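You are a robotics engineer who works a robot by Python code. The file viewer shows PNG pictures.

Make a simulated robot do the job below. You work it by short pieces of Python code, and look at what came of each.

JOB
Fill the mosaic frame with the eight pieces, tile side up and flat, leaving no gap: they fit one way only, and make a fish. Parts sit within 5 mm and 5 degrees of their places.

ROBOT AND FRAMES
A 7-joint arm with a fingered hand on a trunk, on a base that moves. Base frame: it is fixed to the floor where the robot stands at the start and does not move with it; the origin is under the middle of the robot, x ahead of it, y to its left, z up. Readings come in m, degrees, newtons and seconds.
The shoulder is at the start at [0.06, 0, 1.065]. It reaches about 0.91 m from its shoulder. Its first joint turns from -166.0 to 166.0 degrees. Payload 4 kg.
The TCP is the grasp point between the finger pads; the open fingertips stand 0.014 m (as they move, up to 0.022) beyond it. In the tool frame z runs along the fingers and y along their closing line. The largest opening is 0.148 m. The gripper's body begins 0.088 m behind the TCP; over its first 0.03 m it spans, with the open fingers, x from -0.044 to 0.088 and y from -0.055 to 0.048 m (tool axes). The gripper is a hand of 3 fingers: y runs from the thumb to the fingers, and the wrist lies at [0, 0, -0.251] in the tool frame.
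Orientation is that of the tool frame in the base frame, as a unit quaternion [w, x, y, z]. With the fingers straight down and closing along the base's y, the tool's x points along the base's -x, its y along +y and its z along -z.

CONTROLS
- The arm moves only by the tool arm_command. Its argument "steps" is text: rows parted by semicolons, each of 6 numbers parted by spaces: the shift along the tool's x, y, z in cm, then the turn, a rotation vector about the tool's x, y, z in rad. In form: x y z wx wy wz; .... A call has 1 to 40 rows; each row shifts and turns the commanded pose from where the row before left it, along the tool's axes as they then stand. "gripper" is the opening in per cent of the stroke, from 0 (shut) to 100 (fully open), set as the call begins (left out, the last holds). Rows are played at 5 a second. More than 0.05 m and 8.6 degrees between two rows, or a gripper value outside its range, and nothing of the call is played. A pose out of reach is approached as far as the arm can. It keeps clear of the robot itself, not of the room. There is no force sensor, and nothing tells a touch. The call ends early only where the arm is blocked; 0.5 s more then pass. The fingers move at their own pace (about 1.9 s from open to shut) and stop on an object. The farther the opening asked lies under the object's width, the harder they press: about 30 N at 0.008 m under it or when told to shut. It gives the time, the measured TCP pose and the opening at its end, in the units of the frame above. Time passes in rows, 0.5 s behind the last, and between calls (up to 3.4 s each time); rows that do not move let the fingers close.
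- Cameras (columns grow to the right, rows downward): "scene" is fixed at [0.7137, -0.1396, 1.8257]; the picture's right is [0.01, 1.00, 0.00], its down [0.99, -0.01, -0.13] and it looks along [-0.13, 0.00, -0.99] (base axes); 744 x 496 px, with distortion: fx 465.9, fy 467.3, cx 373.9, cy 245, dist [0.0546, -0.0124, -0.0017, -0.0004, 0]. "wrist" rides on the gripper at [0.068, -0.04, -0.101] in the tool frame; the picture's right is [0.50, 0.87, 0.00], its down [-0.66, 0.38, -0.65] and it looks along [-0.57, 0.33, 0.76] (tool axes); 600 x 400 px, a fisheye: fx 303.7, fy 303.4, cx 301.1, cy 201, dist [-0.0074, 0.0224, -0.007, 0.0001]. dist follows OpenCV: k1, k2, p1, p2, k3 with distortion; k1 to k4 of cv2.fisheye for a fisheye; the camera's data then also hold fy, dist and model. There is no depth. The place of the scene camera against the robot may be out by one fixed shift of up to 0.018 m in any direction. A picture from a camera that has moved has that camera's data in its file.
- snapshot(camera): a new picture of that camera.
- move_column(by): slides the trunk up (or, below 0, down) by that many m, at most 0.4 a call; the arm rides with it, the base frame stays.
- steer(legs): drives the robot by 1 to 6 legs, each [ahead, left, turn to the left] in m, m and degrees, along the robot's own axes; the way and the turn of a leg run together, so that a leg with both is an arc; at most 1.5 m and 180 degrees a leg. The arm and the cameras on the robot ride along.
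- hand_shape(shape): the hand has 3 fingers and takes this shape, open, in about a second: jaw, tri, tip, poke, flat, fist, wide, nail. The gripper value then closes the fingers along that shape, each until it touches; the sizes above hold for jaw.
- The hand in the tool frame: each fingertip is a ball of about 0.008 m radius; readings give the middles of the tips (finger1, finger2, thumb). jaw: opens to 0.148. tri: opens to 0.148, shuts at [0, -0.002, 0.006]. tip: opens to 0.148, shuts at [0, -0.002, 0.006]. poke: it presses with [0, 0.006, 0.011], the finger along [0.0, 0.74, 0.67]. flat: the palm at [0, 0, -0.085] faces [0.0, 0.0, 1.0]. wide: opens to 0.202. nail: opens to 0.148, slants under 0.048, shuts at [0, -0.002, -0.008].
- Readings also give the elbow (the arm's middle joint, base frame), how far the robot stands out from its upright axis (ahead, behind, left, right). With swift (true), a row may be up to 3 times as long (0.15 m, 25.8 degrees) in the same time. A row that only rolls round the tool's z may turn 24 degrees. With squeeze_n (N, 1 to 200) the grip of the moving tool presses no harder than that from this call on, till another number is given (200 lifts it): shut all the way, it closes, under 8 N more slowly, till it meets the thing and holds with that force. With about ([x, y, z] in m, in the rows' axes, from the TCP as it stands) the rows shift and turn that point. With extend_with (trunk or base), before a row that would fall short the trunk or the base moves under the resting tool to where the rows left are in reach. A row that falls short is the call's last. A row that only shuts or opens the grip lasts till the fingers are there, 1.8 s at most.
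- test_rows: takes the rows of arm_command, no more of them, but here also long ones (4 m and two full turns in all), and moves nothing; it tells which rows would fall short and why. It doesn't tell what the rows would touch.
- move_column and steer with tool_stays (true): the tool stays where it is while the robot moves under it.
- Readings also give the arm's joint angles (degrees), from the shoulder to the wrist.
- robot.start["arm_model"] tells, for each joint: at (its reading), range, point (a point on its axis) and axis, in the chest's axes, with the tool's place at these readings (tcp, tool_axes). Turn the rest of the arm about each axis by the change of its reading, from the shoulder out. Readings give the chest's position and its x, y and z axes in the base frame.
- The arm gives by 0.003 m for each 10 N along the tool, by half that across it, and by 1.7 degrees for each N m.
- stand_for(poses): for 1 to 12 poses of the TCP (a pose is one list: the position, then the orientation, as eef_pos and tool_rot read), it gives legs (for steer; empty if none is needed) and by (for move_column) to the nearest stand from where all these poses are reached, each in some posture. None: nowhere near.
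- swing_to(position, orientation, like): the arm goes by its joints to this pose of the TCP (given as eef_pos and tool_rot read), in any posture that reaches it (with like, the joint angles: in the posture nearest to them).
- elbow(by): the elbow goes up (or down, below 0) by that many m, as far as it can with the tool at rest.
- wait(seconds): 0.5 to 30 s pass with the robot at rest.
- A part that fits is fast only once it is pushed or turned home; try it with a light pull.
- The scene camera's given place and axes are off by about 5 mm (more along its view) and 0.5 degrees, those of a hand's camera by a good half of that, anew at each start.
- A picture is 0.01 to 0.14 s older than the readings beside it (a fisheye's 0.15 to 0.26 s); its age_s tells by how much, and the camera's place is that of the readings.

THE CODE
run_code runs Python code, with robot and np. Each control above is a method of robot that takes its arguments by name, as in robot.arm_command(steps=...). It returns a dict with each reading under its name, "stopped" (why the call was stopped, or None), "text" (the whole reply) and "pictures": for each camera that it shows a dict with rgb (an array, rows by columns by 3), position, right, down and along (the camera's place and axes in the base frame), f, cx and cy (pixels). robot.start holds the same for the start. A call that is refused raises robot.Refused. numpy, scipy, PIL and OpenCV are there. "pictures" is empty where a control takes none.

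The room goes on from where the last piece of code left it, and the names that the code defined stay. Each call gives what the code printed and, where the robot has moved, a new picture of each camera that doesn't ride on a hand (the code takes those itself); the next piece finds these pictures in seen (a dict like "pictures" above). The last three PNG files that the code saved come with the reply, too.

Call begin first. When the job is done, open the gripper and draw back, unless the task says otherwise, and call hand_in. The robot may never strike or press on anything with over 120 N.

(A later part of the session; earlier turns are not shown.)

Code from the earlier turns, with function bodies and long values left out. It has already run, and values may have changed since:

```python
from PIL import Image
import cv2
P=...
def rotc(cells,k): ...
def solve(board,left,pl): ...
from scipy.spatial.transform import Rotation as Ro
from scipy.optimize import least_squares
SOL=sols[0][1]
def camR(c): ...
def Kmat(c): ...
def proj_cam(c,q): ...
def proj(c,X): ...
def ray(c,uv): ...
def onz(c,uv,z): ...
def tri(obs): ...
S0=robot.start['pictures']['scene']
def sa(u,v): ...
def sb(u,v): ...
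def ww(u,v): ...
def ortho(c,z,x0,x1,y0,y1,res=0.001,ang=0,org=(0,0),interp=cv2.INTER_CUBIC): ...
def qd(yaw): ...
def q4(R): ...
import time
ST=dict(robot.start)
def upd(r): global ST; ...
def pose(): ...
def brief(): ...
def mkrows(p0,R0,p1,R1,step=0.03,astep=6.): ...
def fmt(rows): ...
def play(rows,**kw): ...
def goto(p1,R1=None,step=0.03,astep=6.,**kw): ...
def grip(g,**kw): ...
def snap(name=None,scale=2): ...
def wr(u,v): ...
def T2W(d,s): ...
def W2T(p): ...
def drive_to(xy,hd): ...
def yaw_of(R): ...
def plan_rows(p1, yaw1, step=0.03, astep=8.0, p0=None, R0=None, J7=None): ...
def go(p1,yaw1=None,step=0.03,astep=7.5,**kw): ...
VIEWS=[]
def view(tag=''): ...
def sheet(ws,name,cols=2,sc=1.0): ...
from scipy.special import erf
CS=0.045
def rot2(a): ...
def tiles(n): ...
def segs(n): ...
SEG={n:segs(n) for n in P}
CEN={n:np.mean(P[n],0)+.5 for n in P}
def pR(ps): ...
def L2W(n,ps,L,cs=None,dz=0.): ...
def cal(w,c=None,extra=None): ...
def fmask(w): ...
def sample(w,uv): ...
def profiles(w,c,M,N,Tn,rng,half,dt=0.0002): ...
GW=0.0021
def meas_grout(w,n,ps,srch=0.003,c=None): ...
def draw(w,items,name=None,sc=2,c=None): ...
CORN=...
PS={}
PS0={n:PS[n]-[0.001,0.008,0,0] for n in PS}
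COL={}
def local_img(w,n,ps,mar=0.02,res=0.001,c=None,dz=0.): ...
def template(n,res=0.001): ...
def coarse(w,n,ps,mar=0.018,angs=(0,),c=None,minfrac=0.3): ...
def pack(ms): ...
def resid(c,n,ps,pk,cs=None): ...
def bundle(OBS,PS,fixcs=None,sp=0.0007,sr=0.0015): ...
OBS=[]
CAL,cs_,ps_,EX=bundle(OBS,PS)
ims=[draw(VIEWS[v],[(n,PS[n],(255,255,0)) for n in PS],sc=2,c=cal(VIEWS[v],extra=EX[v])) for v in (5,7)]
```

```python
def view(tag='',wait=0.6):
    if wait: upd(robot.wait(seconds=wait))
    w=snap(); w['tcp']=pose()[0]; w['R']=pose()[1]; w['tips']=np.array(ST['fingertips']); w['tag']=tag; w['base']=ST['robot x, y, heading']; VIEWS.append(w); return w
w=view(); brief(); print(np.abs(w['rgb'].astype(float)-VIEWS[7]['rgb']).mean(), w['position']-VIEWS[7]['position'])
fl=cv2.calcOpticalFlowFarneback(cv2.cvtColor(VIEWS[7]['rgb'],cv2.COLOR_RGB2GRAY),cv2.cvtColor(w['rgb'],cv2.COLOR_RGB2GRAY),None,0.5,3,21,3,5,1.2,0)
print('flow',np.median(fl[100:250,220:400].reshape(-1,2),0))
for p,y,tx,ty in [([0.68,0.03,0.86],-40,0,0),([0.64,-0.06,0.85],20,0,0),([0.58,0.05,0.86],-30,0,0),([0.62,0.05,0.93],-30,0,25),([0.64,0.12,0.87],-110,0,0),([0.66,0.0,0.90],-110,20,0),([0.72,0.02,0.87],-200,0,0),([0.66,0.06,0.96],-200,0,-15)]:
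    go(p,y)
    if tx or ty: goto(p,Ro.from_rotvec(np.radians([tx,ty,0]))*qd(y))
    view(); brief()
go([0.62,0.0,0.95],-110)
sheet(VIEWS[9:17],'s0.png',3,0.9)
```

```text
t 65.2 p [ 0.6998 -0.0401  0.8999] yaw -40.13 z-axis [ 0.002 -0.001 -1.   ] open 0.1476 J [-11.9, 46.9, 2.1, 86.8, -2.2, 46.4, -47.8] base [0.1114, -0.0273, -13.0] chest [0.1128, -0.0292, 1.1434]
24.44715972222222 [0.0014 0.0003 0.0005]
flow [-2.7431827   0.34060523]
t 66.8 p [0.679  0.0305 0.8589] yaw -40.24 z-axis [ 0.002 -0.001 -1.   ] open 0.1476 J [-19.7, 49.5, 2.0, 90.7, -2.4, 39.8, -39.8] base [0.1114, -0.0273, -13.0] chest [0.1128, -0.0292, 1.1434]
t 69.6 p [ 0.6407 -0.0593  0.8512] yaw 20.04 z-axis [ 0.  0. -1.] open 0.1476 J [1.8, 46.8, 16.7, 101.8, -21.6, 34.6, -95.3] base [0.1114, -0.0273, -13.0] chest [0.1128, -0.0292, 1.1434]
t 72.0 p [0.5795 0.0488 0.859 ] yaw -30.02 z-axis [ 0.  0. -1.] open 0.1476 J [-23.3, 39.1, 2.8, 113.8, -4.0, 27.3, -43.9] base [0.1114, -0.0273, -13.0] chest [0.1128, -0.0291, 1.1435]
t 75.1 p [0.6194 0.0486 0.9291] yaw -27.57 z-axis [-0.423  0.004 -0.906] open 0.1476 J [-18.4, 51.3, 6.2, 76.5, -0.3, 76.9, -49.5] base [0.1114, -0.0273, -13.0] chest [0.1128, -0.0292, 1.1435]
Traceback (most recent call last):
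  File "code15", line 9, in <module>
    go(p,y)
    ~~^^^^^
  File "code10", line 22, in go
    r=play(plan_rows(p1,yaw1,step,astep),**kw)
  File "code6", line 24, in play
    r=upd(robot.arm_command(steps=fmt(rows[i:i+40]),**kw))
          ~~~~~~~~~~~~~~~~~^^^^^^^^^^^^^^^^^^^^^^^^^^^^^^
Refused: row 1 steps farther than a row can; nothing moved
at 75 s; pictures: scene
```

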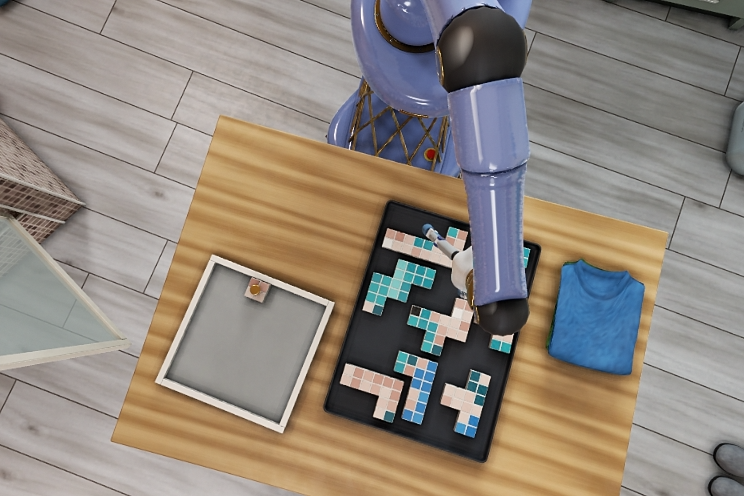

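```python
def go(p1,yaw1=None,step=0.03,astep=7.5,**kw):
    p0,R0=pose()
    if np.degrees(np.arccos(min(1,-R0.as_matrix()[2,2])))>2.0:
        goto(p0,qd(yaw_of(R0)))
    if yaw1 is None: yaw1=yaw_of(pose()[1])
    r=play(plan_rows(p1,yaw1,step,astep),**kw)
    p,R=pose(); e=np.linalg.norm(p-p1); ea=(yaw_of(R)-yaw1+180)%360-180
    if e>0.004 or abs(ea)>2: print('OFF TARGET',(p-p1).round(4),round(ea,1),[l for l in r['text'].split('\n') if 'short' in l or 'reach' in l])
    return r
for p,y,tx,ty in [([0.64,0.12,0.87],-110,0,0),([0.66,0.0,0.90],-110,20,0),([0.72,0.02,0.87],-200,0,0),([0.66,0.06,0.96],-200,0,-15)]:
    go(p,y)
    if tx or ty: goto(p,Ro.from_rotvec(np.radians([tx,ty,0]))*qd(y))
    view(); brief()
go([0.62,0.0,0.95],-110); view()
CAL=np.zeros(6); CS=0.044
for n in PS: PS[n]=PS0[n]+[0.010,0.009,0,0.010]
def gather(vis,PS,EX=None,docoarse=True,mar=0.012):
    OBS=[]
    for vi in vis:
        w=VIEWS[vi]; c=cal(w,extra=None if EX is None else EX.get(vi))
        for n in PS:
            p=PS[n]
            if docoarse:
                s,p,fr=coarse(w,n,PS[n],mar=mar,c=c,minfrac=0.5)
                if p is None or s<0.78: continue
            ms=meas_grout(w,n,p,c=c,srch=0.003 if docoarse else 0.002)
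            if len(ms)>=6: OBS.append((vi,n,ms))
    return OBS
OBS=gather(range(8,len(VIEWS)),PS); print([(o[0],o[1],len(o[2])) for o in OBS])
CAL,CS,ps_,EX=bundle(OBS,PS); PS.update(ps_)
OBS=gather(range(8,len(VIEWS)),ps_,EX,False); print([(o[0],o[1],len(o[2])) for o in OBS])
CAL,CS,ps_,EX=bundle(OBS,PS); PS.update(ps_)
for n in PS: print(n,PS[n].round(4),n in ps_)
ims=[draw(VIEWS[v],[(n,PS[n],(255,255,0)) for n in PS],sc=2,c=cal(VIEWS[v],extra=EX[v])) for v in (9,13)]
Image.fromarray(np.vstack(ims)).save('o.png')
```

```text
t 79.9 p [0.6419 0.1204 0.87  ] yaw -110.27 z-axis [ 0.006  0.002 -1.   ] open 0.1476 J [-42.9, 47.2, -14.9, 95.5, 17.3, 39.2, 26.4] base [0.1114, -0.0273, -13.0] chest [0.1128, -0.0291, 1.1439]
t 83.2 p [0.6602 0.0014 0.9012] yaw -108.59 z-axis [-0.002  0.338 -0.941] open 0.1476 J [-8.8, 43.6, -0.9, 96.9, 29.2, 45.2, -7.0] base [0.1114, -0.0273, -13.0] chest [0.1128, -0.0292, 1.1439]
t 87.9 p [0.7199 0.0212 0.8705] yaw 159.85 z-axis [ 0.002  0.002 -1.   ] open 0.1476 J [-40.2, 58.7, -34.0, 79.8, 37.0, 52.6, 93.3] base [0.1114, -0.0273, -13.0] chest [0.1115, -0.0283, 1.1453]
t 90.9 p [0.6599 0.0602 0.9602] yaw 160.94 z-axis [ 0.251 -0.003 -0.968] open 0.1476 J [-58.2, 35.6, -40.5, 109.1, 36.5, 32.6, 93.4] base [0.1114, -0.0273, -13.0] chest [0.1112, -0.0291, 1.1438]
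[(8, 'C', 27), (8, 'D', 18), (8, 'G', 16), (8, 'H', 10), (9, 'B', 11), (9, 'C', 14), (9, 'E', 8), (9, 'F', 9), (9, 'H', 8), (10, 'A', 17), (10, 'B', 13), (10, 'D', 19), (10, 'G', 8), (11, 'A', 10), (11, 'B', 17), (11, 'E', 12), (12, 'A', 21), (12, 'B', 26), (12, 'C', 24), (12, 'E', 16), (12, 'G', 8), (13, 'A', 19), (13, 'B', 21), (13, 'C', 9), (13, 'D', 19), (14, 'A', 21), (14, 'C', 22), (14, 'H', 8), (15, 'A', 23), (15, 'B', 16), (15, 'D', 16), (15, 'E', 11), (16, 'A', 24), (16, 'B', 27), (16, 'C', 20), (16, 'D', 13), (17, 'A', 18), (17, 'C', 28), (17, 'D', 9), (17, 'H', 11)]
cal [-1.15 -1.85  1.58 -2.46 -1.32 -6.07] +- [0.39 0.82 1.24 0.77 1.62 2.14] z 783.54 +- 1.38 cs 43.986 +- 0.155 rms 1.12
8 [-0.    0.05 -0.45 -0.16 -0.04  0.01]
9 [-1.06  0.29  0.54 -1.3  -1.71 -0.15]
10 [-0.32 -0.26 -0.16  0.11  1.16 -1.11]
11 [ 0.58  0.31  0.3   0.93 -0.22  0.19]
12 [-0.27 -0.09  0.48  0.29  0.05  0.62]
13 [-0.5  -1.18 -0.02  0.31 -0.84  1.89]
14 [ 0.72 -0.31 -0.56  0.49  0.32 -0.56]
15 [ 0.42  0.89  0.5  -0.49  0.58 -0.61]
16 [-0.04 -0.03  0.18 -0.18  0.41 -0.43]
17 [ 0.41  0.22 -0.73 -0.21  0.16 -0.39]
[(8, 'C', 27), (8, 'D', 20), (8, 'F', 6), (8, 'G', 16), (8, 'H', 11), (9, 'B', 10), (9, 'C', 15), (9, 'D', 14), (9, 'E', 8), (9, 'H', 8), (10, 'A', 13), (10, 'B', 12), (10, 'C', 23), (10, 'D', 17), (10, 'G', 8), (11, 'A', 10), (11, 'B', 18), (11, 'C', 17), (11, 'D', 8), (11, 'E', 12), (11, 'G', 10), (12, 'A', 20), (12, 'B', 24), (12, 'C', 24), (12, 'D', 10), (12, 'E', 16), (12, 'G', 12), (13, 'A', 22), (13, 'B', 18), (13, 'C', 9), (13, 'D', 20), (14, 'A', 22), (14, 'C', 22), (14, 'D', 15), (14, 'H', 8), (15, 'A', 25), (15, 'B', 15), (15, 'C', 20), (15, 'D', 13), (15, 'E', 10), (16, 'A', 24), (16, 'B', 25), (16, 'C', 20), (16, 'D', 12), (17, 'A', 20), (17, 'C', 28), (17, 'D', 8),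 (17, 'H', 11)]
cal [-1.   -1.47  1.46 -1.69 -1.89 -5.81] +- [0.38 0.81 1.22 0.71 1.57 2.03] z 783.79 +- 1.37 cs 44.011 +- 0.154 rms 0.97
8 [-0.14 -0.01 -0.49 -0.47  0.21 -0.31]
9 [-1.05  0.2   0.47 -1.91 -2.11 -0.28]
10 [-0.33 -0.38 -0.18 -0.34  1.14 -1.18]
11 [ 0.64  0.41  0.51  0.91 -0.19 -0.45]
12 [-0.26  0.1   0.42  1.04  0.1   0.43]
13 [-0.65 -1.23 -0.03  0.24  0.07  2.61]
14 [ 0.86 -0.42 -0.62  0.32 -0.06 -0.52]
15 [ 0.47  0.96  0.6  -0.04  0.12 -0.44]
16 [-0.07  0.    0.17  0.36  0.5  -0.13]
17 [ 0.47  0.28 -0.77 -0.26  0.05 -0.25]
A [ 5.90300e-01 -2.90000e-03 -1.82157e+01  7.83800e-01] True
B [  0.6364   0.1435 -14.6546   0.7838] True
C [  0.6759  -0.0757 -17.4928   0.7838] True
D [  0.7625   0.0229 -17.7059   0.7838] True
E [  0.7648   0.1437 -15.7522   0.7838] True
F [  0.8586  -0.1131 -16.9855   0.7838] True
G [  0.8856  -0.0367 -17.5783   0.7838] True
H [  0.9241   0.0728 -16.2164   0.7838] True
at 95 s; pictures: scene, o.png
```

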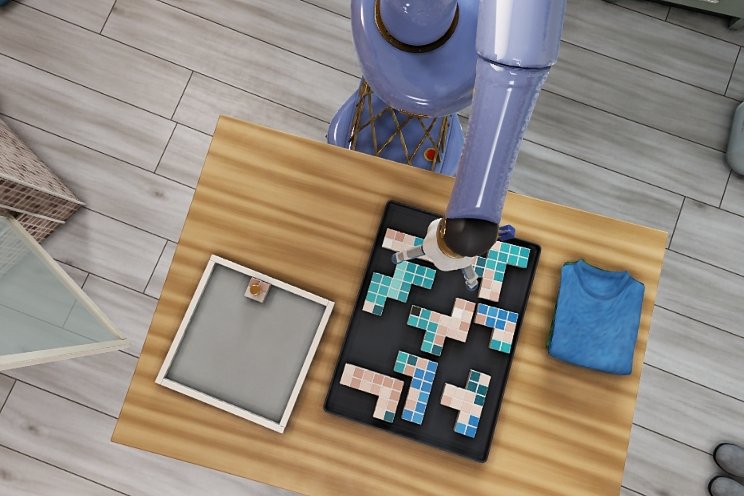

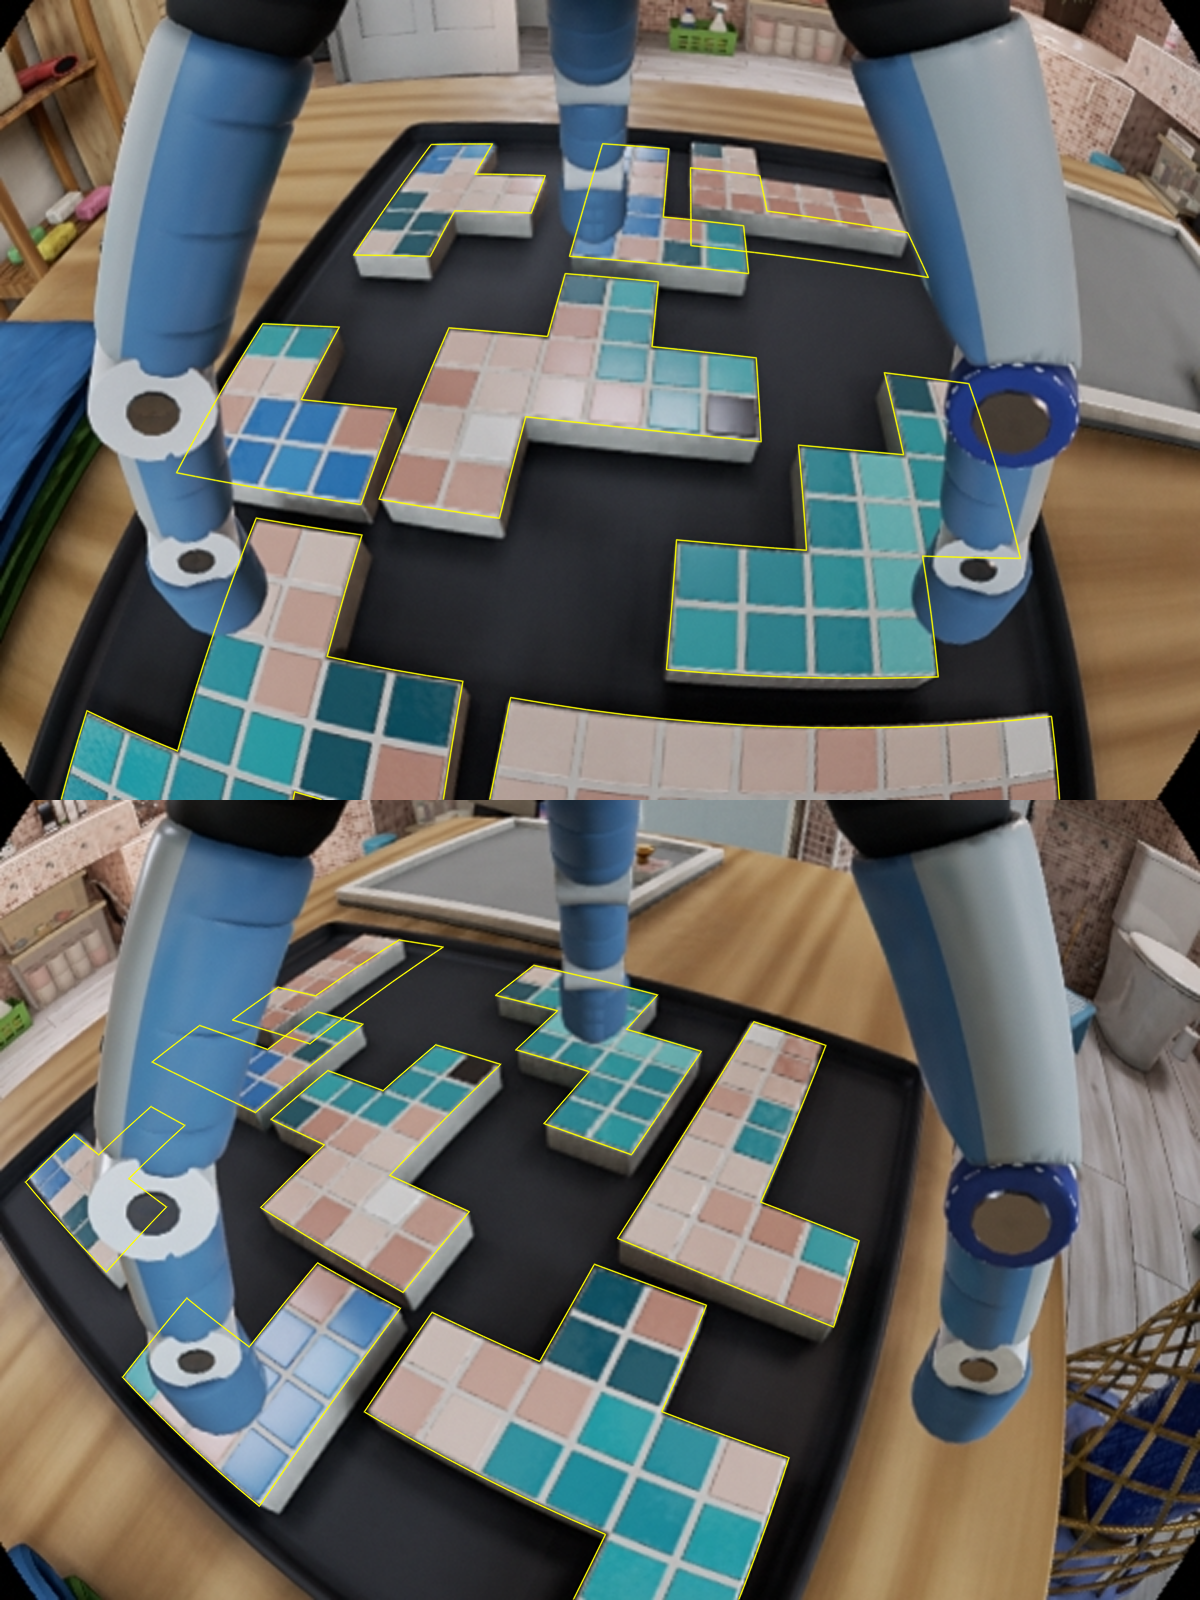

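```python
CS=0.044
PS['F']=PS0['F']+np.r_[(PS['G']-PS0['G'])[:2],0,0]; PS['F'][3]=0.7838
def fit1(w,n,ps,free=(0,1,2),c=None,it=3,srch=(0.003,0.002,0.0015),prior=None):
    c=c or cal(w); ps=np.array(ps,float); free=list(free)
    scl=np.array([1000,1000,1,1000,1,1.])[:len(ps)]; p00=ps.copy()
    for i in range(it):
        ms=meas_grout(w,n,ps,srch[min(i,len(srch)-1)],c)
        if len(ms)<5: return None,len(ms),None
        pk=pack(ms)
        def f(x):
            p=ps.copy(); p[free]=x/scl[free]; r=resid(c,n,p,pk); r=np.sign(r)*np.sqrt(4*np.log1p(r*r/4))
            return np.r_[r,((p-p00)*scl)[free]/(np.array(prior if prior is not None else [10,10,5,5,4,4.])[free])]
        s=least_squares(f,(ps*scl)[free]); ps[free]=s.x/scl[free]
    return ps,len(ms),np.sqrt(np.diag(np.linalg.inv(s.jac.T@s.jac)))
import matplotlib; matplotlib.use('Agg'); import matplotlib.pyplot as plt
fig,ax=plt.subplots(2,1,figsize=(12,10)); ins=[]; bots=[]
for v,n,ms in OBS:
    if len(ms)<15: continue
    w=VIEWS[v]; c=cal(w,extra=EX[v]); p,_,_=fit1(w,n,PS[n],c=c,it=1,srch=(0.0015,))
    out=SEG[n][1]; L=np.array([m for m,_ in out]); Nl=np.array([d for _,d in out]); R=pR(p)
    M=L2W(n,p,L); N=np.c_[Nl,np.zeros(len(L))]@R.T; Tn=np.c_[-Nl[:,1],Nl[:,0],np.zeros(len(L))]@R.T
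    vd=c['position']-M; face=(vd*N).sum(1)/np.linalg.norm(vd,axis=1)
    t,pr,ok,nu,sc=profiles(w,c,M,N,Tn,0.005,0.005)
    for i in np.where(ok&(face<-0.05)&(sc>1.1))[0]:
        g=pr[i].mean(1)
        if g[-5:].mean()<70 and g[:5].mean()>170:
            ax[0].plot(t*1000,g,lw=.5); ins.append(t[np.argmin(np.gradient(g))])
    Dn=np.tile([0,0,-1.],(len(M),1))
    t,pr,ok,nu,sc=profiles(w,c,M-N*0.0008+Dn*0.01,Dn,Tn,0.016,0.005)
    for i in np.where(ok&(face>0.45)&(sc>0.7))[0]:
        g=pr[i].mean(1)
        if g[-10:].mean()<60:
            ax[1].plot(t*1000+10,g,lw=.5); bots.append(t[100+np.argmin(np.gradient(g)[100:])]+0.01)
for a in ax: a.grid()
plt.savefig('o.png'); print(len(ins),np.percentile(ins,[25,50,75]),len(bots),np.percentile(bots,[25,50,75]))
I,ok,A,B=local_img(VIEWS[13],'B',PS['B'],0.01,0.00015,c=cal(VIEWS[13],extra=EX[13])); Image.fromarray(np.clip(I,0,255).astype(np.uint8)).save('o2.png')
```

```text
Traceback (most recent call last):
  File "code17", line 16, in <module>
    import matplotlib; matplotlib.use('Agg'); import matplotlib.pyplot as plt
    ^^^^^^^^^^^^^^^^^
ModuleNotFoundError: No module named 'matplotlib'
at 95 s; pictures: none, as the robot has not moved
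```

```python
def plot(curves,x0,x1,W_=1200,H=400,tick=1):
    im=np.full((H,W_,3),255,np.uint8); fx=lambda x:(np.asarray(x)-x0)/(x1-x0)*W_
    for x in np.arange(np.ceil(x0),x1,tick):
        cv2.line(im,(int(fx(x)),0),(int(fx(x)),H),(200,200,200),1); cv2.putText(im,'%g'%x,(int(fx(x))+2,H-5),0,0.4,(0,0,0))
    rs=np.random.RandomState(0)
    for x,y in curves: cv2.polylines(im,[np.c_[fx(x),H-np.asarray(y)/260*H].astype(np.int32)],False,tuple(int(k) for k in rs.randint(0,220,3)),1,cv2.LINE_AA)
    return im
c0=[];c1=[]; ins=[]; bots=[]
for v,n,ms in OBS:
    if len(ms)<15: continue
    w=VIEWS[v]; c=cal(w,extra=EX[v]); p,_,_=fit1(w,n,PS[n],c=c,it=1,srch=(0.0015,))
    out=SEG[n][1]; L=np.array([m for m,_ in out]); Nl=np.array([d for _,d in out]); R=pR(p)
    M=L2W(n,p,L); N=np.c_[Nl,np.zeros(len(L))]@R.T; Tn=np.c_[-Nl[:,1],Nl[:,0],np.zeros(len(L))]@R.T
    vd=c['position']-M; face=(vd*N).sum(1)/np.linalg.norm(vd,axis=1)
    t,pr,ok,nu,sc=profiles(w,c,M,N,Tn,0.005,0.005)
    for i in np.where(ok&(face<-0.05)&(sc>1.1))[0]:
        g=pr[i].mean(1)
        if g[-5:].mean()<70 and g[:5].mean()>170:
            c0.append((t*1000,g)); ins.append(t[np.argmin(np.gradient(g))])
    Dn=np.tile([0,0,-1.],(len(M),1))
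    t,pr,ok,nu,sc=profiles(w,c,M-N*0.0008+Dn*0.01,Dn,Tn,0.016,0.005)
    for i in np.where(ok&(face>0.45)&(sc>0.7))[0]:
        g=pr[i].mean(1)
        if g[-10:].mean()<60:
            c1.append((t*1000+10,g)); bots.append(t[100+np.argmin(np.gradient(g)[100:])]+0.01)
Image.fromarray(np.vstack([plot(c0,-5,5),plot(c1,-6,26)])).save('o.png'); print(len(ins),np.percentile(ins,[25,50,75]),len(bots),np.percentile(bots,[25,50,75]))
I,ok,A,B=local_img(VIEWS[13],'B',PS['B'],0.01,0.00015,c=cal(VIEWS[13],extra=EX[13])); Image.fromarray(np.clip(I,0,255).astype(np.uint8)).save('o2.png')
```

```text
18 [-0.0008 -0.0006 -0.0004] 10 [0.01445 0.0147  0.015  ]
at 95 s; pictures: o.png, o2.png
```

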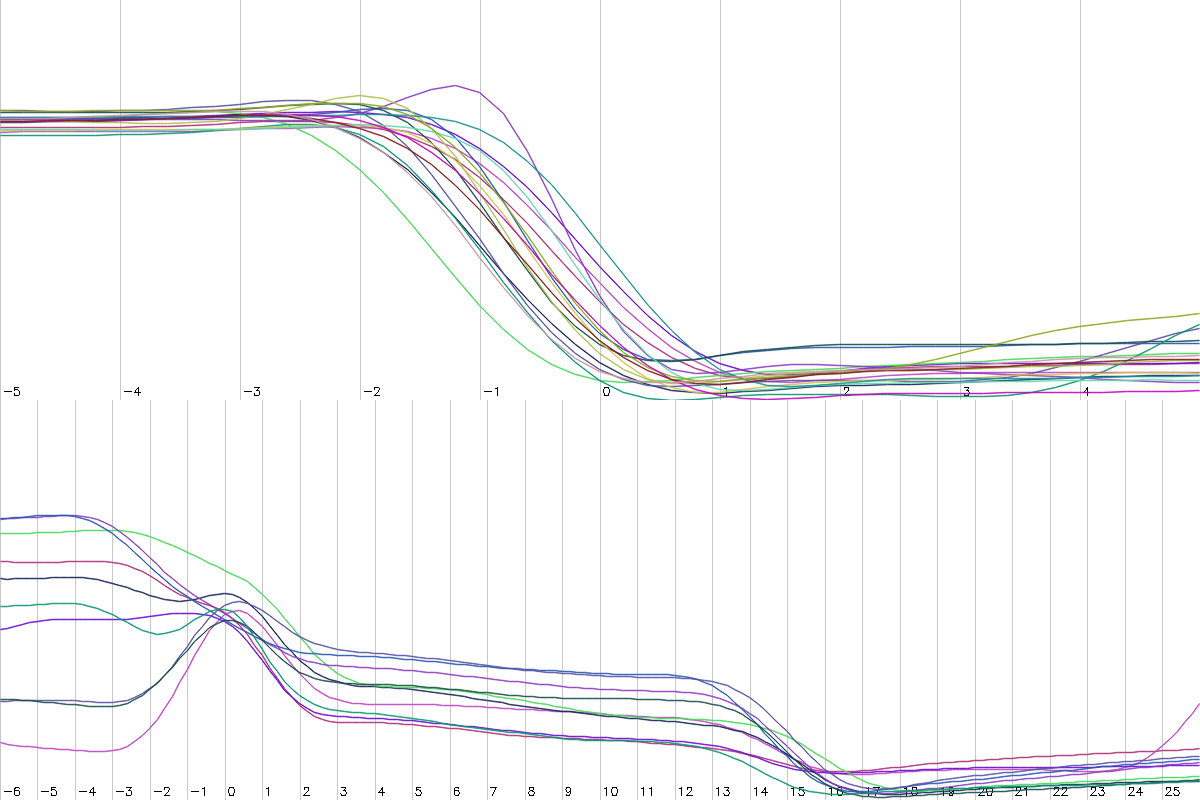

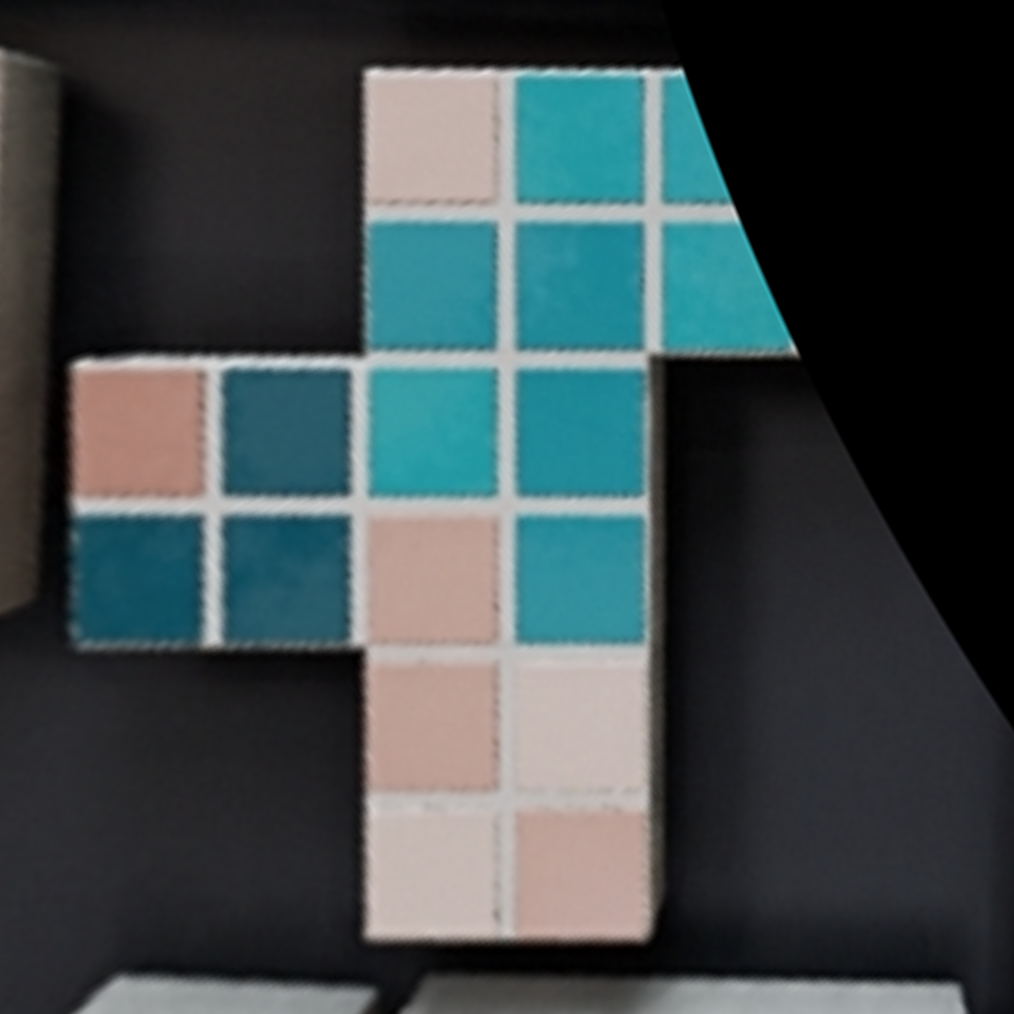

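```python
GW=0.0024
i0=len(VIEWS)
for p,y in [([0.66,-0.24,0.90],-110),([0.68,-0.30,0.86],-140),([0.67,-0.35,0.87],-90),([0.64,-0.37,0.87],-50),([0.60,-0.42,0.86],-15),([0.66,-0.37,0.87],-230),([0.64,-0.36,0.95],-50)]:
    go(p,y); view('frame'); brief()
FV=list(range(i0,len(VIEWS))); print(FV)
sheet([VIEWS[i] for i in FV[:4]],'s0.png',2,1.3); sheet([VIEWS[i] for i in FV[4:]],'s1.png',2,1.3)
```

```text
t 98.2 p [ 0.659  -0.2399  0.9   ] yaw -110.04 z-axis [ 0.004  0.005 -1.   ] open 0.1476 J [-2.5, 48.1, -17.2, 87.2, 17.7, 47.4, -14.4] base [0.1114, -0.0273, -13.0] chest [0.1112, -0.0293, 1.1439]
t 100.0 p [ 0.6809 -0.2994  0.8591] yaw -139.87 z-axis [-0.001 -0.004 -1.   ] open 0.1476 J [0.5, 59.8, -22.7, 73.4, 24.8, 51.5, 8.5] base [0.1114, -0.0273, -13.0] chest [0.1112, -0.0293, 1.1439]
t 102.3 p [ 0.6689 -0.3512  0.8712] yaw -90.32 z-axis [-0.003  0.    -1.   ] open 0.1476 J [11.4, 59.9, -13.4, 67.8, 14.3, 54.0, -39.5] base [0.1114, -0.0273, -13.0] chest [0.1115, -0.0294, 1.1452]
t 104.5 p [ 0.6417 -0.369   0.8693] yaw -49.8 z-axis [ 0.003  0.001 -1.   ] open 0.1476 J [19.6, 56.8, -3.8, 73.0, 4.3, 50.2, -77.6] base [0.1114, -0.0273, -13.0] chest [0.1115, -0.0294, 1.1452]
t 106.5 p [ 0.6014 -0.4209  0.86  ] yaw -15.06 z-axis [-0.002  0.    -1.   ] open 0.1476 J [31.1, 58.0, 4.5, 72.7, -4.9, 49.6, -113.3] base [0.1114, -0.0273, -13.0] chest [0.1115, -0.0295, 1.1452]
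t 113.2 p [ 0.6581 -0.3688  0.8674] yaw 130.46 z-axis [ 0.002  0.004 -1.   ] open 0.1476 J [0.4, 65.9, -39.9, 67.8, 42.6, 60.6, 83.0] base [0.1114, -0.0273, -13.0] chest [0.1119, -0.0292, 1.1444]
t 119.1 p [ 0.6401 -0.3614  0.95  ] yaw -50.57 z-axis [ 0.003 -0.004 -1.   ] open 0.1476 J [17.0, 48.1, -6.7, 74.5, 5.8, 57.4, -77.1] base [0.1114, -0.0273, -13.0] chest [0.1114, -0.0282, 1.1455]
[18, 19, 20, 21, 22, 23, 24]
at 119 s; pictures: scene, s0.png, s1.png
```

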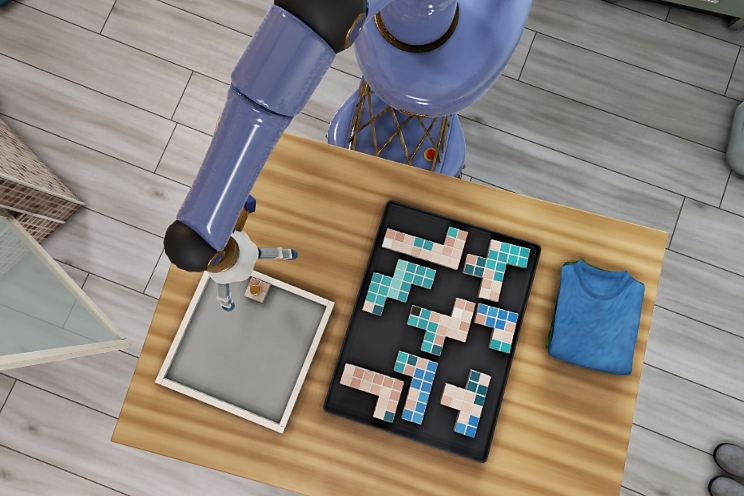

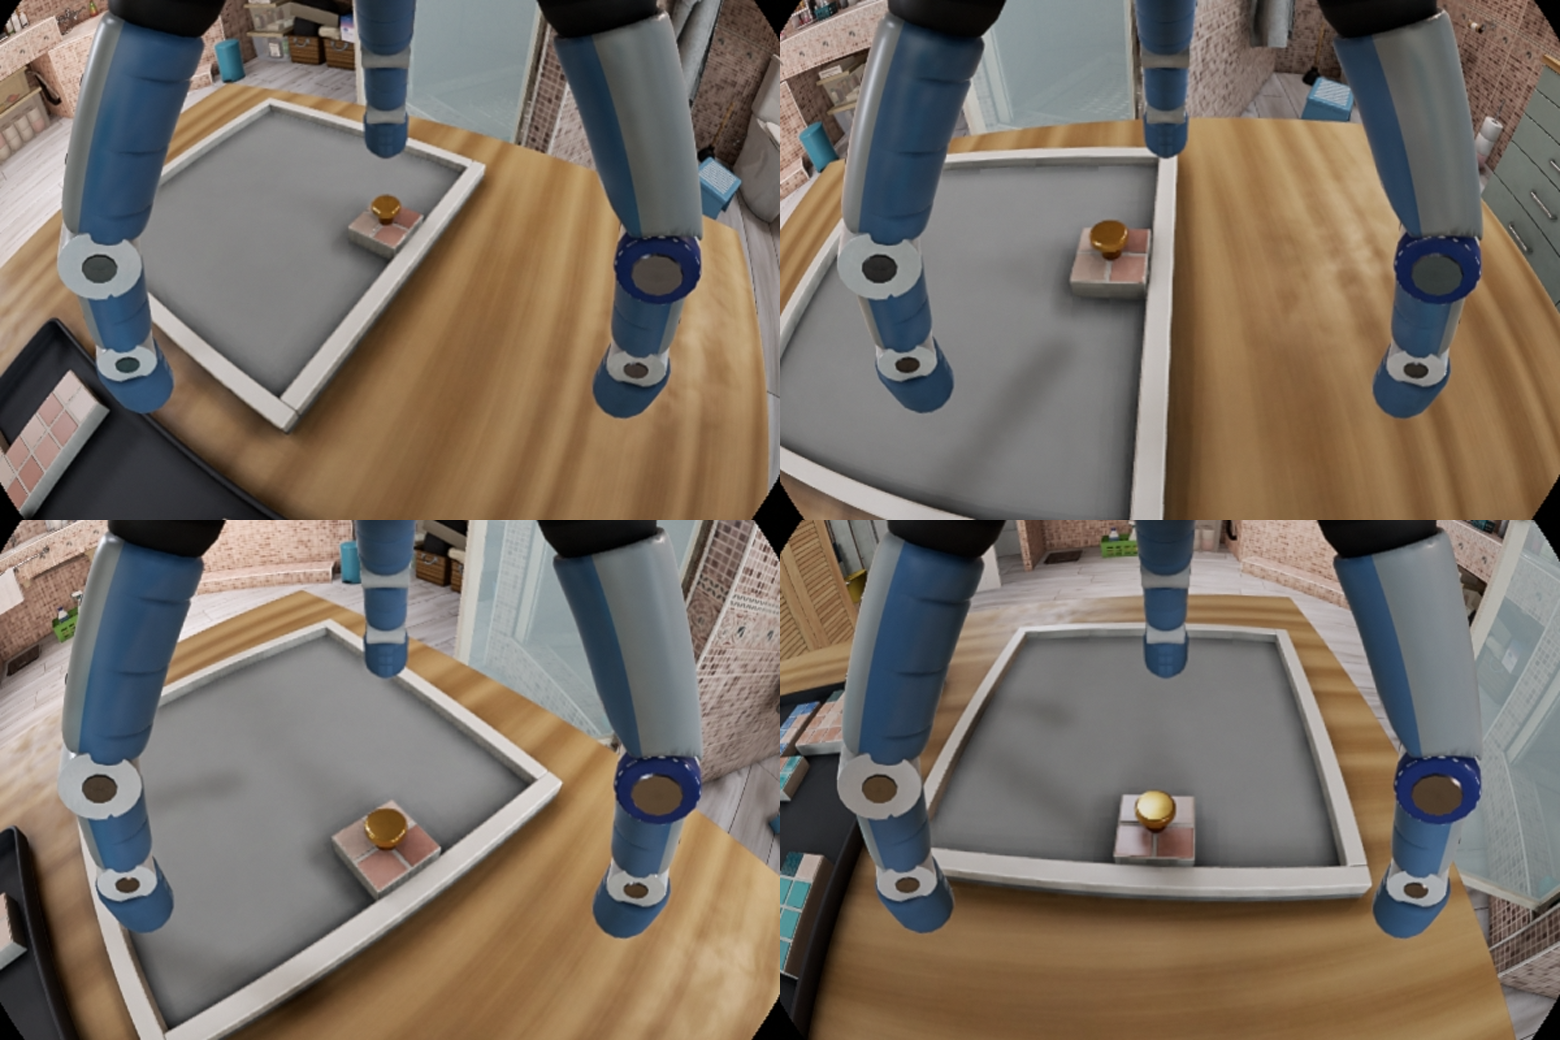

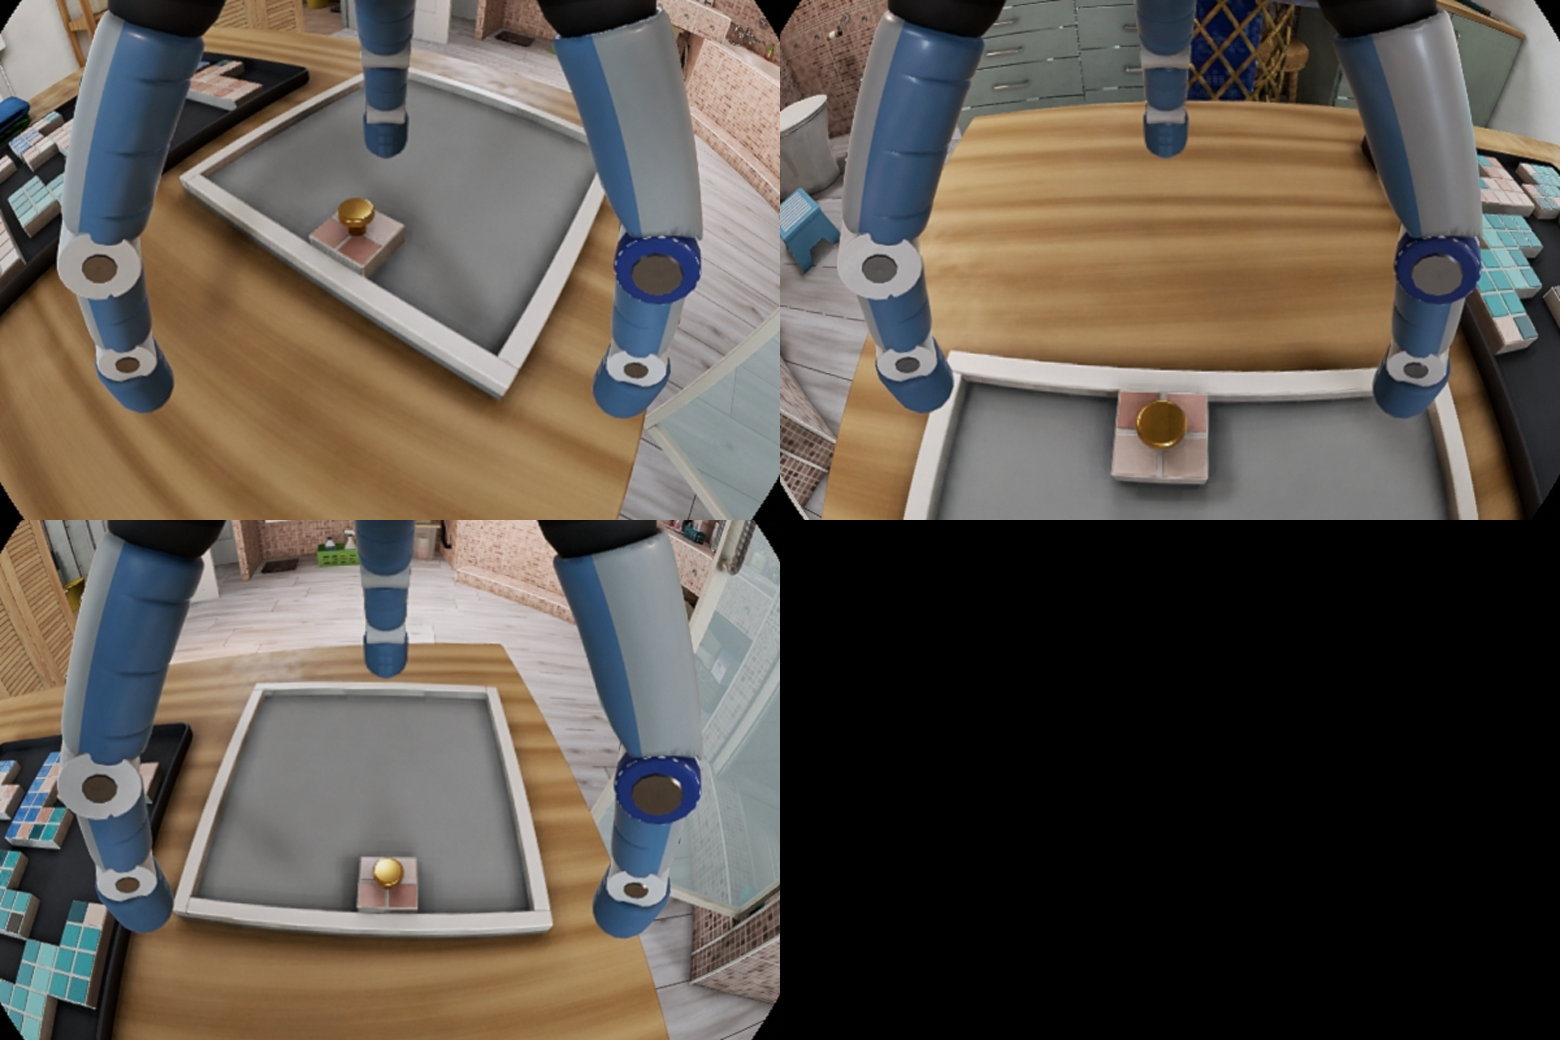

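```python
def F2W(fr,L,z):
    L=np.atleast_2d(L); return np.c_[L@rot2(fr[2]).T+fr[:2],np.zeros(len(L))+z]
def s13(u,v,col=0,row=0): return np.array([599-((u-780*col+.5)/1.3-.5),399-((v-520*row+.5)/1.3-.5)])
Xa=tri([(cal(VIEWS[18]),s13(289,431)),(cal(VIEWS[22]),s13(181,178)),(cal(VIEWS[24]),s13(174,911,0,1))]); print(Xa)
Xb=tri([(cal(VIEWS[18]),s13(485,165)),(cal(VIEWS[20]),s13(561,781,0,1)),(cal(VIEWS[22]),s13(506,391)),(cal(VIEWS[24]),s13(552,925,0,1))]); print(Xb)
d=Xa[0][:2]-Xb[0][:2]; ang=np.degrees(np.arctan2(-d[0],d[1])); wd=np.linalg.norm(d); print(ang,wd)
FR=np.r_[(Xa[0][:2]+Xb[0][:2])/2+rot2(ang)@[wd/2,0],ang]; FG=dict(hi=0.133,ho=wd/2,zw=(Xa[0][2]+Xb[0][2])/2)
def meas_frame(w,fr,fg,srch=0.004,c=None,occ=None):
    c=c or cal(w); res=[]
    for k in range(4):
        nl=rot2(90*k)@[1,0]; tl=rot2(90*k)@[0,1]; s=np.arange(-0.121,0.122,0.011)
        for kind in ('ho','hi'):
            L=nl*fg[kind]+s[:,None]*tl; M=F2W(fr,L,fg['zw']); sg=1 if kind=='ho' else -1
            N=np.tile(np.r_[rot2(fr[2])@nl*sg,0],(len(s),1)); Tn=np.tile(np.r_[rot2(fr[2])@tl,0],(len(s),1))
            vd=c['position']-M; face=(vd*N).sum(1)/np.linalg.norm(vd,axis=1)
            t,pr,ok,nu,sc=profiles(w,c,M,N,Tn,srch+0.002,0.004)
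            ok&=(face<-0.03)&(sc>(0.6 if w['model']=='fisheye' else 0.2))
            if kind=='hi' and k==2: ok&=np.abs(L[:,1]+0.022)>0.04
            if occ is not None: ok&=~occ(M)
            for i in np.where(ok)[0]:
                g=pr[i][:,2]; dg=np.gradient(g); j=10+np.argmin(dg[10:-10])
                if 10<j<len(g)-11 and g[j-10]-g[j+10]>40 and g[j-10]>150:
                    jj=np.arange(j-3,j+4); q=np.polyfit(t[jj]*1000,dg[jj],2); tt=-q[1]/2/q[0]/1000
                    if abs(tt-t[j])<0.0005: res.append((kind,nl,s[i]*tl,proj(c,M[i]+N[i]*tt)[0],nu[i]))
    return res
def fres(c,fr,fg,ms):
    L=np.array([m[1]*fg[m[0]]+m[2] for m in ms]); uv=np.array([m[3] for m in ms]); nu=np.array([m[4] for m in ms])
    return ((proj(c,F2W(fr,L,fg['zw']))-uv)*nu).sum(1)/0.35
rob=lambda r: np.sign(r)*np.sqrt(4*np.log1p(r*r/4))
for it in range(3):
    MS={v:meas_frame(VIEWS[v],FR,FG,[0.005,0.003,0.002][it],cal(VIEWS[v],extra=EX.get(v))) for v in FV}
    def f(x):
        fr=x[:3]/[1000,1000,1]; fg=dict(hi=x[3]/1000,ho=x[4]/1000,zw=x[5]/1000); ex=x[6:].reshape(-1,6)/1000
        return np.r_[np.concatenate([rob(fres(cal(VIEWS[v],extra=e),fr,fg,MS[v])) for v,e in zip(FV,ex)]),(ex/np.r_[[.0007]*3,[.0013]*3]).ravel()]
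    s=least_squares(f,np.r_[FR*[1000,1000,1],FG['hi']*1000,FG['ho']*1000,FG['zw']*1000,np.zeros(6*len(FV))]); x=s.x
    FR=x[:3]/[1000,1000,1]; FG=dict(hi=x[3]/1000,ho=x[4]/1000,zw=x[5]/1000)
    for v,e in zip(FV,x[6:].reshape(-1,6)/1000): EX[v]=e
    print(FR,FG,np.sqrt(np.mean(s.fun**2)),[len(m) for m in MS.values()],np.sqrt(np.diag(np.linalg.inv(s.jac.T@s.jac)))[:6].round(2))
ims=[]
for v in [19,21,23,20]:
    im=ortho(cal(VIEWS[v],extra=EX[v]),FG['zw']+0.005,-0.16,-0.04,-0.09,0.05,0.0002,FR[2],FR[:2]); 
    for a in (-0.132,-0.088): cv2.line(im,(0,int((a+.16)/.0002)),(700,int((a+.16)/.0002)),(0,255,0),1)
    for a in (-0.044,0): cv2.line(im,(int((a+.09)/.0002),0),(int((a+.09)/.0002),600),(0,255,0),1)
    ims.append(im)
Image.fromarray(np.vstack([np.hstack(ims[:2]),np.hstack(ims[2:])])).save('o.png')
```

```text
(array([ 0.71279412, -0.21328707,  0.77940291]), [array([2.4, 2.3]), array([ 1.1, -1.4]), array([ 0.3, -0.5])])
(array([ 0.60597358, -0.48169183,  0.78151362]), [array([-0.1, -0.7]), array([-0.6,  0.4]), array([-0.8,  1.3]), array([ 0.1, -0.3])])
-21.701715103546054 0.28888015241709064
[  0.79514244  -0.40123201 -21.78137114] {'hi': np.float64(0.13217166645865433), 'ho': np.float64(0.14641536702459923), 'zw': np.float64(0.7805537891719889)} 0.3163005684472788 [24, 18, 33, 42, 16, 28, 51] [0.58 0.48 0.04 0.61 0.65 1.  ]
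[  0.79502352  -0.40097417 -21.78055751] {'hi': np.float64(0.13231832344607736), 'ho': np.float64(0.14577377958662827), 'zw': np.float64(0.7814727060981712)} 0.32904552857948055 [24, 19, 36, 43, 25, 28, 52] [0.52 0.38 0.04 0.34 0.37 0.64]
[  0.79500273  -0.40106108 -21.77890675] {'hi': np.float64(0.13193519560921504), 'ho': np.float64(0.14640537218967084), 'zw': np.float64(0.7805655660479367)} 0.31831685235488694 [25, 18, 36, 43, 23, 28, 53] [0.52 0.38 0.04 0.47 0.65 1.  ]
at 119 s; pictures: o.png
```

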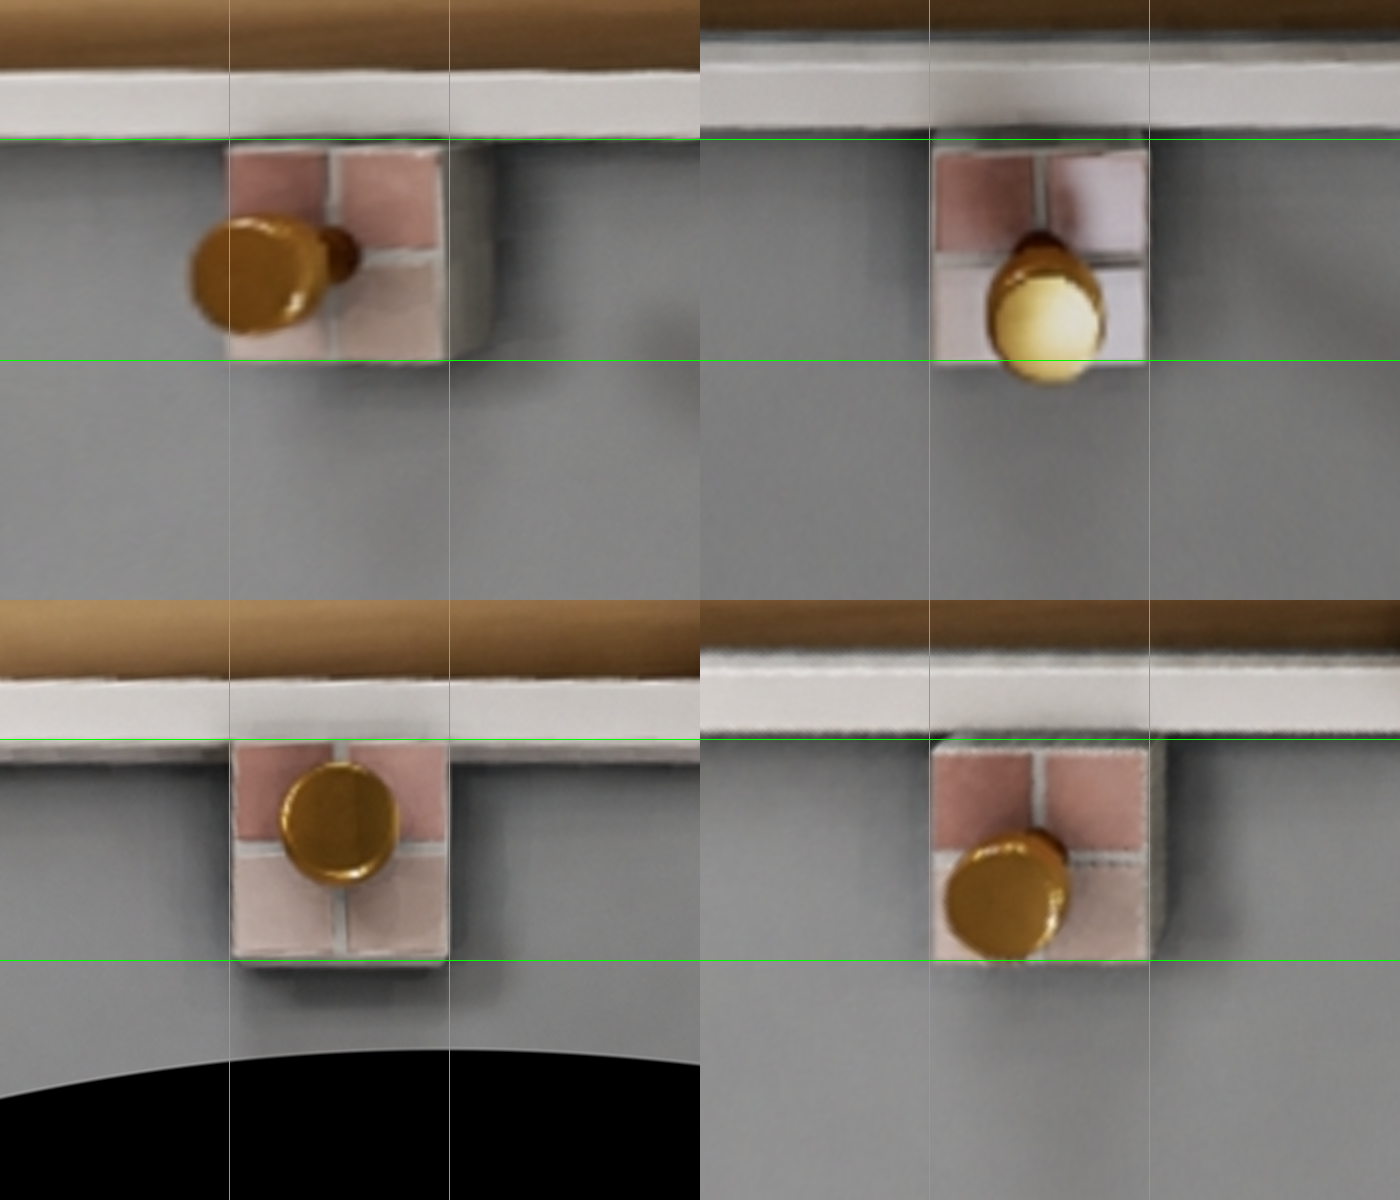

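```python
INS=0.0007; RB=0.008
ZT_TRAY=0.7838; ZT_FR=0.7875; TH=0.015
TGT={}
for n,(k,cs) in SOL.items():
    cen=(np.mean(cs,0)+.5-3)*CS; TGT[n]=np.r_[cen,90*k]       # frame coordinates
TGT['#']=np.r_[(np.array([0.5,2.5])-3)*CS,0]
def tgt_w(n,fr=None):
    fr=FR if fr is None else fr
    return np.r_[rot2(fr[2])@TGT[n][:2]+fr[:2],TGT[n][2]+fr[2],ZT_FR]
def sdist(n,X):   # X: local metres about the centre of mass; distance to the outline (outside)
    X=np.asarray(X); best=np.full(X.shape[:-1],9.); vec=np.zeros(X.shape)
    for c in P[n]:
        d=X-(np.array(c)+.5-CEN[n])*CS; v=np.sign(d)*np.maximum(np.abs(d)-CS/2,0); dd=np.linalg.norm(v,axis=-1)
        m=dd<best; best=np.where(m,dd,best); vec[m]=v[m]
    return best+INS,vec
def toloc(ps,X): return (np.asarray(X)-ps[:2])@rot2(ps[2])
def fromloc(ps,X): return np.asarray(X)@rot2(ps[2]).T+ps[:2]
FD=np.array([[-.866,.5],[.866,.5],[0,-1.]])   # finger1, finger2, thumb in base axes at yaw 0
def grasps(n):
    out=[]; rs=np.arange(0.075,0.02,-0.0005)
    g=np.arange(-0.03,0.0301,0.001); C=np.array([(a,b) for a in g for b in g])
    for yaw in range(0,120,3):
        D=FD@rot2(yaw).T
        X=C[:,None,None,:]+rs[None,None,:,None]*D[None,:,None,:]
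        d,v=sdist(n,X); hit=d<=RB
        # contact radii: every outside-to-inside crossing
        cr=hit[...,1:]&~hit[...,:-1]
        cr2=cr|np.roll(cr,1,-1)
        idx=np.argwhere(cr2.all(1))
        for ci,ri in idx:
            if ri<12 or hit[ci,:,ri-12:ri-1].any(): continue
            nn=v[ci,:,ri+1]; ln=np.linalg.norm(nn,axis=1)
            if ln.min()<0.004: continue
            nn=nn/ln[:,None]; pts=X[ci,:,ri+1]
            # concave corner: both faces close
            conc=[sdist(n,(pts[i]+0.0012*(np.array([-nn[i,1],nn[i,0]])*s))[None])[0][0]<RB-0.0006 for i in range(3) for s in (1,-1)]
            conc=np.array(conc).reshape(3,2).any(1)
            # flat face with room on both sides
            edge=np.array([max(sdist(n,(pts[i]+0.008*np.array([-nn[i,1],nn[i,0]])*s)[None])[0][0] for s in (1,-1))>RB+0.0003 for i in range(3)])
            if edge.any() or (np.abs(nn).max(1)<0.999).any(): continue
            ca=(nn*D).sum(1)
            ca=np.where(conc&(np.abs(D).min(1)>0.45),0.98,ca)
            if ca.min()<0.49: continue
            out.append(dict(c=C[ci],yaw=yaw,r=rs[ri+1],pts=pts,D=D,nn=nn,ang=np.degrees(np.arccos(np.clip(ca,-1,1))),conc=conc))
    return out
t0=time.time(); GR={n:grasps(n) for n in SOL}; print(time.time()-t0,{n:len(g) for n,g in GR.items()})
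for n in GR:
    g=sorted(GR[n],key=lambda g:g['ang'].max()+np.linalg.norm(g['c'])*500)[0]; print(n,g['c'],g['yaw'],g['r'],g['ang'].round(),g['conc'])
```

```text
257.8963849544525 {'D': 19, 'F': 34, 'A': 30, 'C': 0, 'B': 18, 'H': 24, 'G': 34, 'E': 13}
D [0.016 0.005] 72 0.059999999999999984 [11. 12. 18.] [ True  True False]
F [-2.10000000e-02  2.77555756e-17] 90 0.038499999999999965 [60. 60.  0.] [False False  True]
A [-0.001 -0.016] 90 0.038999999999999965 [60. 60.  0.] [False False False]
Traceback (most recent call last):
  File "code21", line 49, in <module>
    g=sorted(GR[n],key=lambda g:g['ang'].max()+np.linalg.norm(g['c'])*500)[0]; print(n,g['c'],g['yaw'],g['r'],g['ang'].round(),g['conc'])
      ~~~~~~~~~~~~~~~~~~~~~~~~~~~~~~~~~~~~~~~~~~~~~~~~~~~~~~~~~~~~~~~~~~~~^^^
IndexError: list index out of range
at 119 s; pictures: none, as the robot has not moved
```

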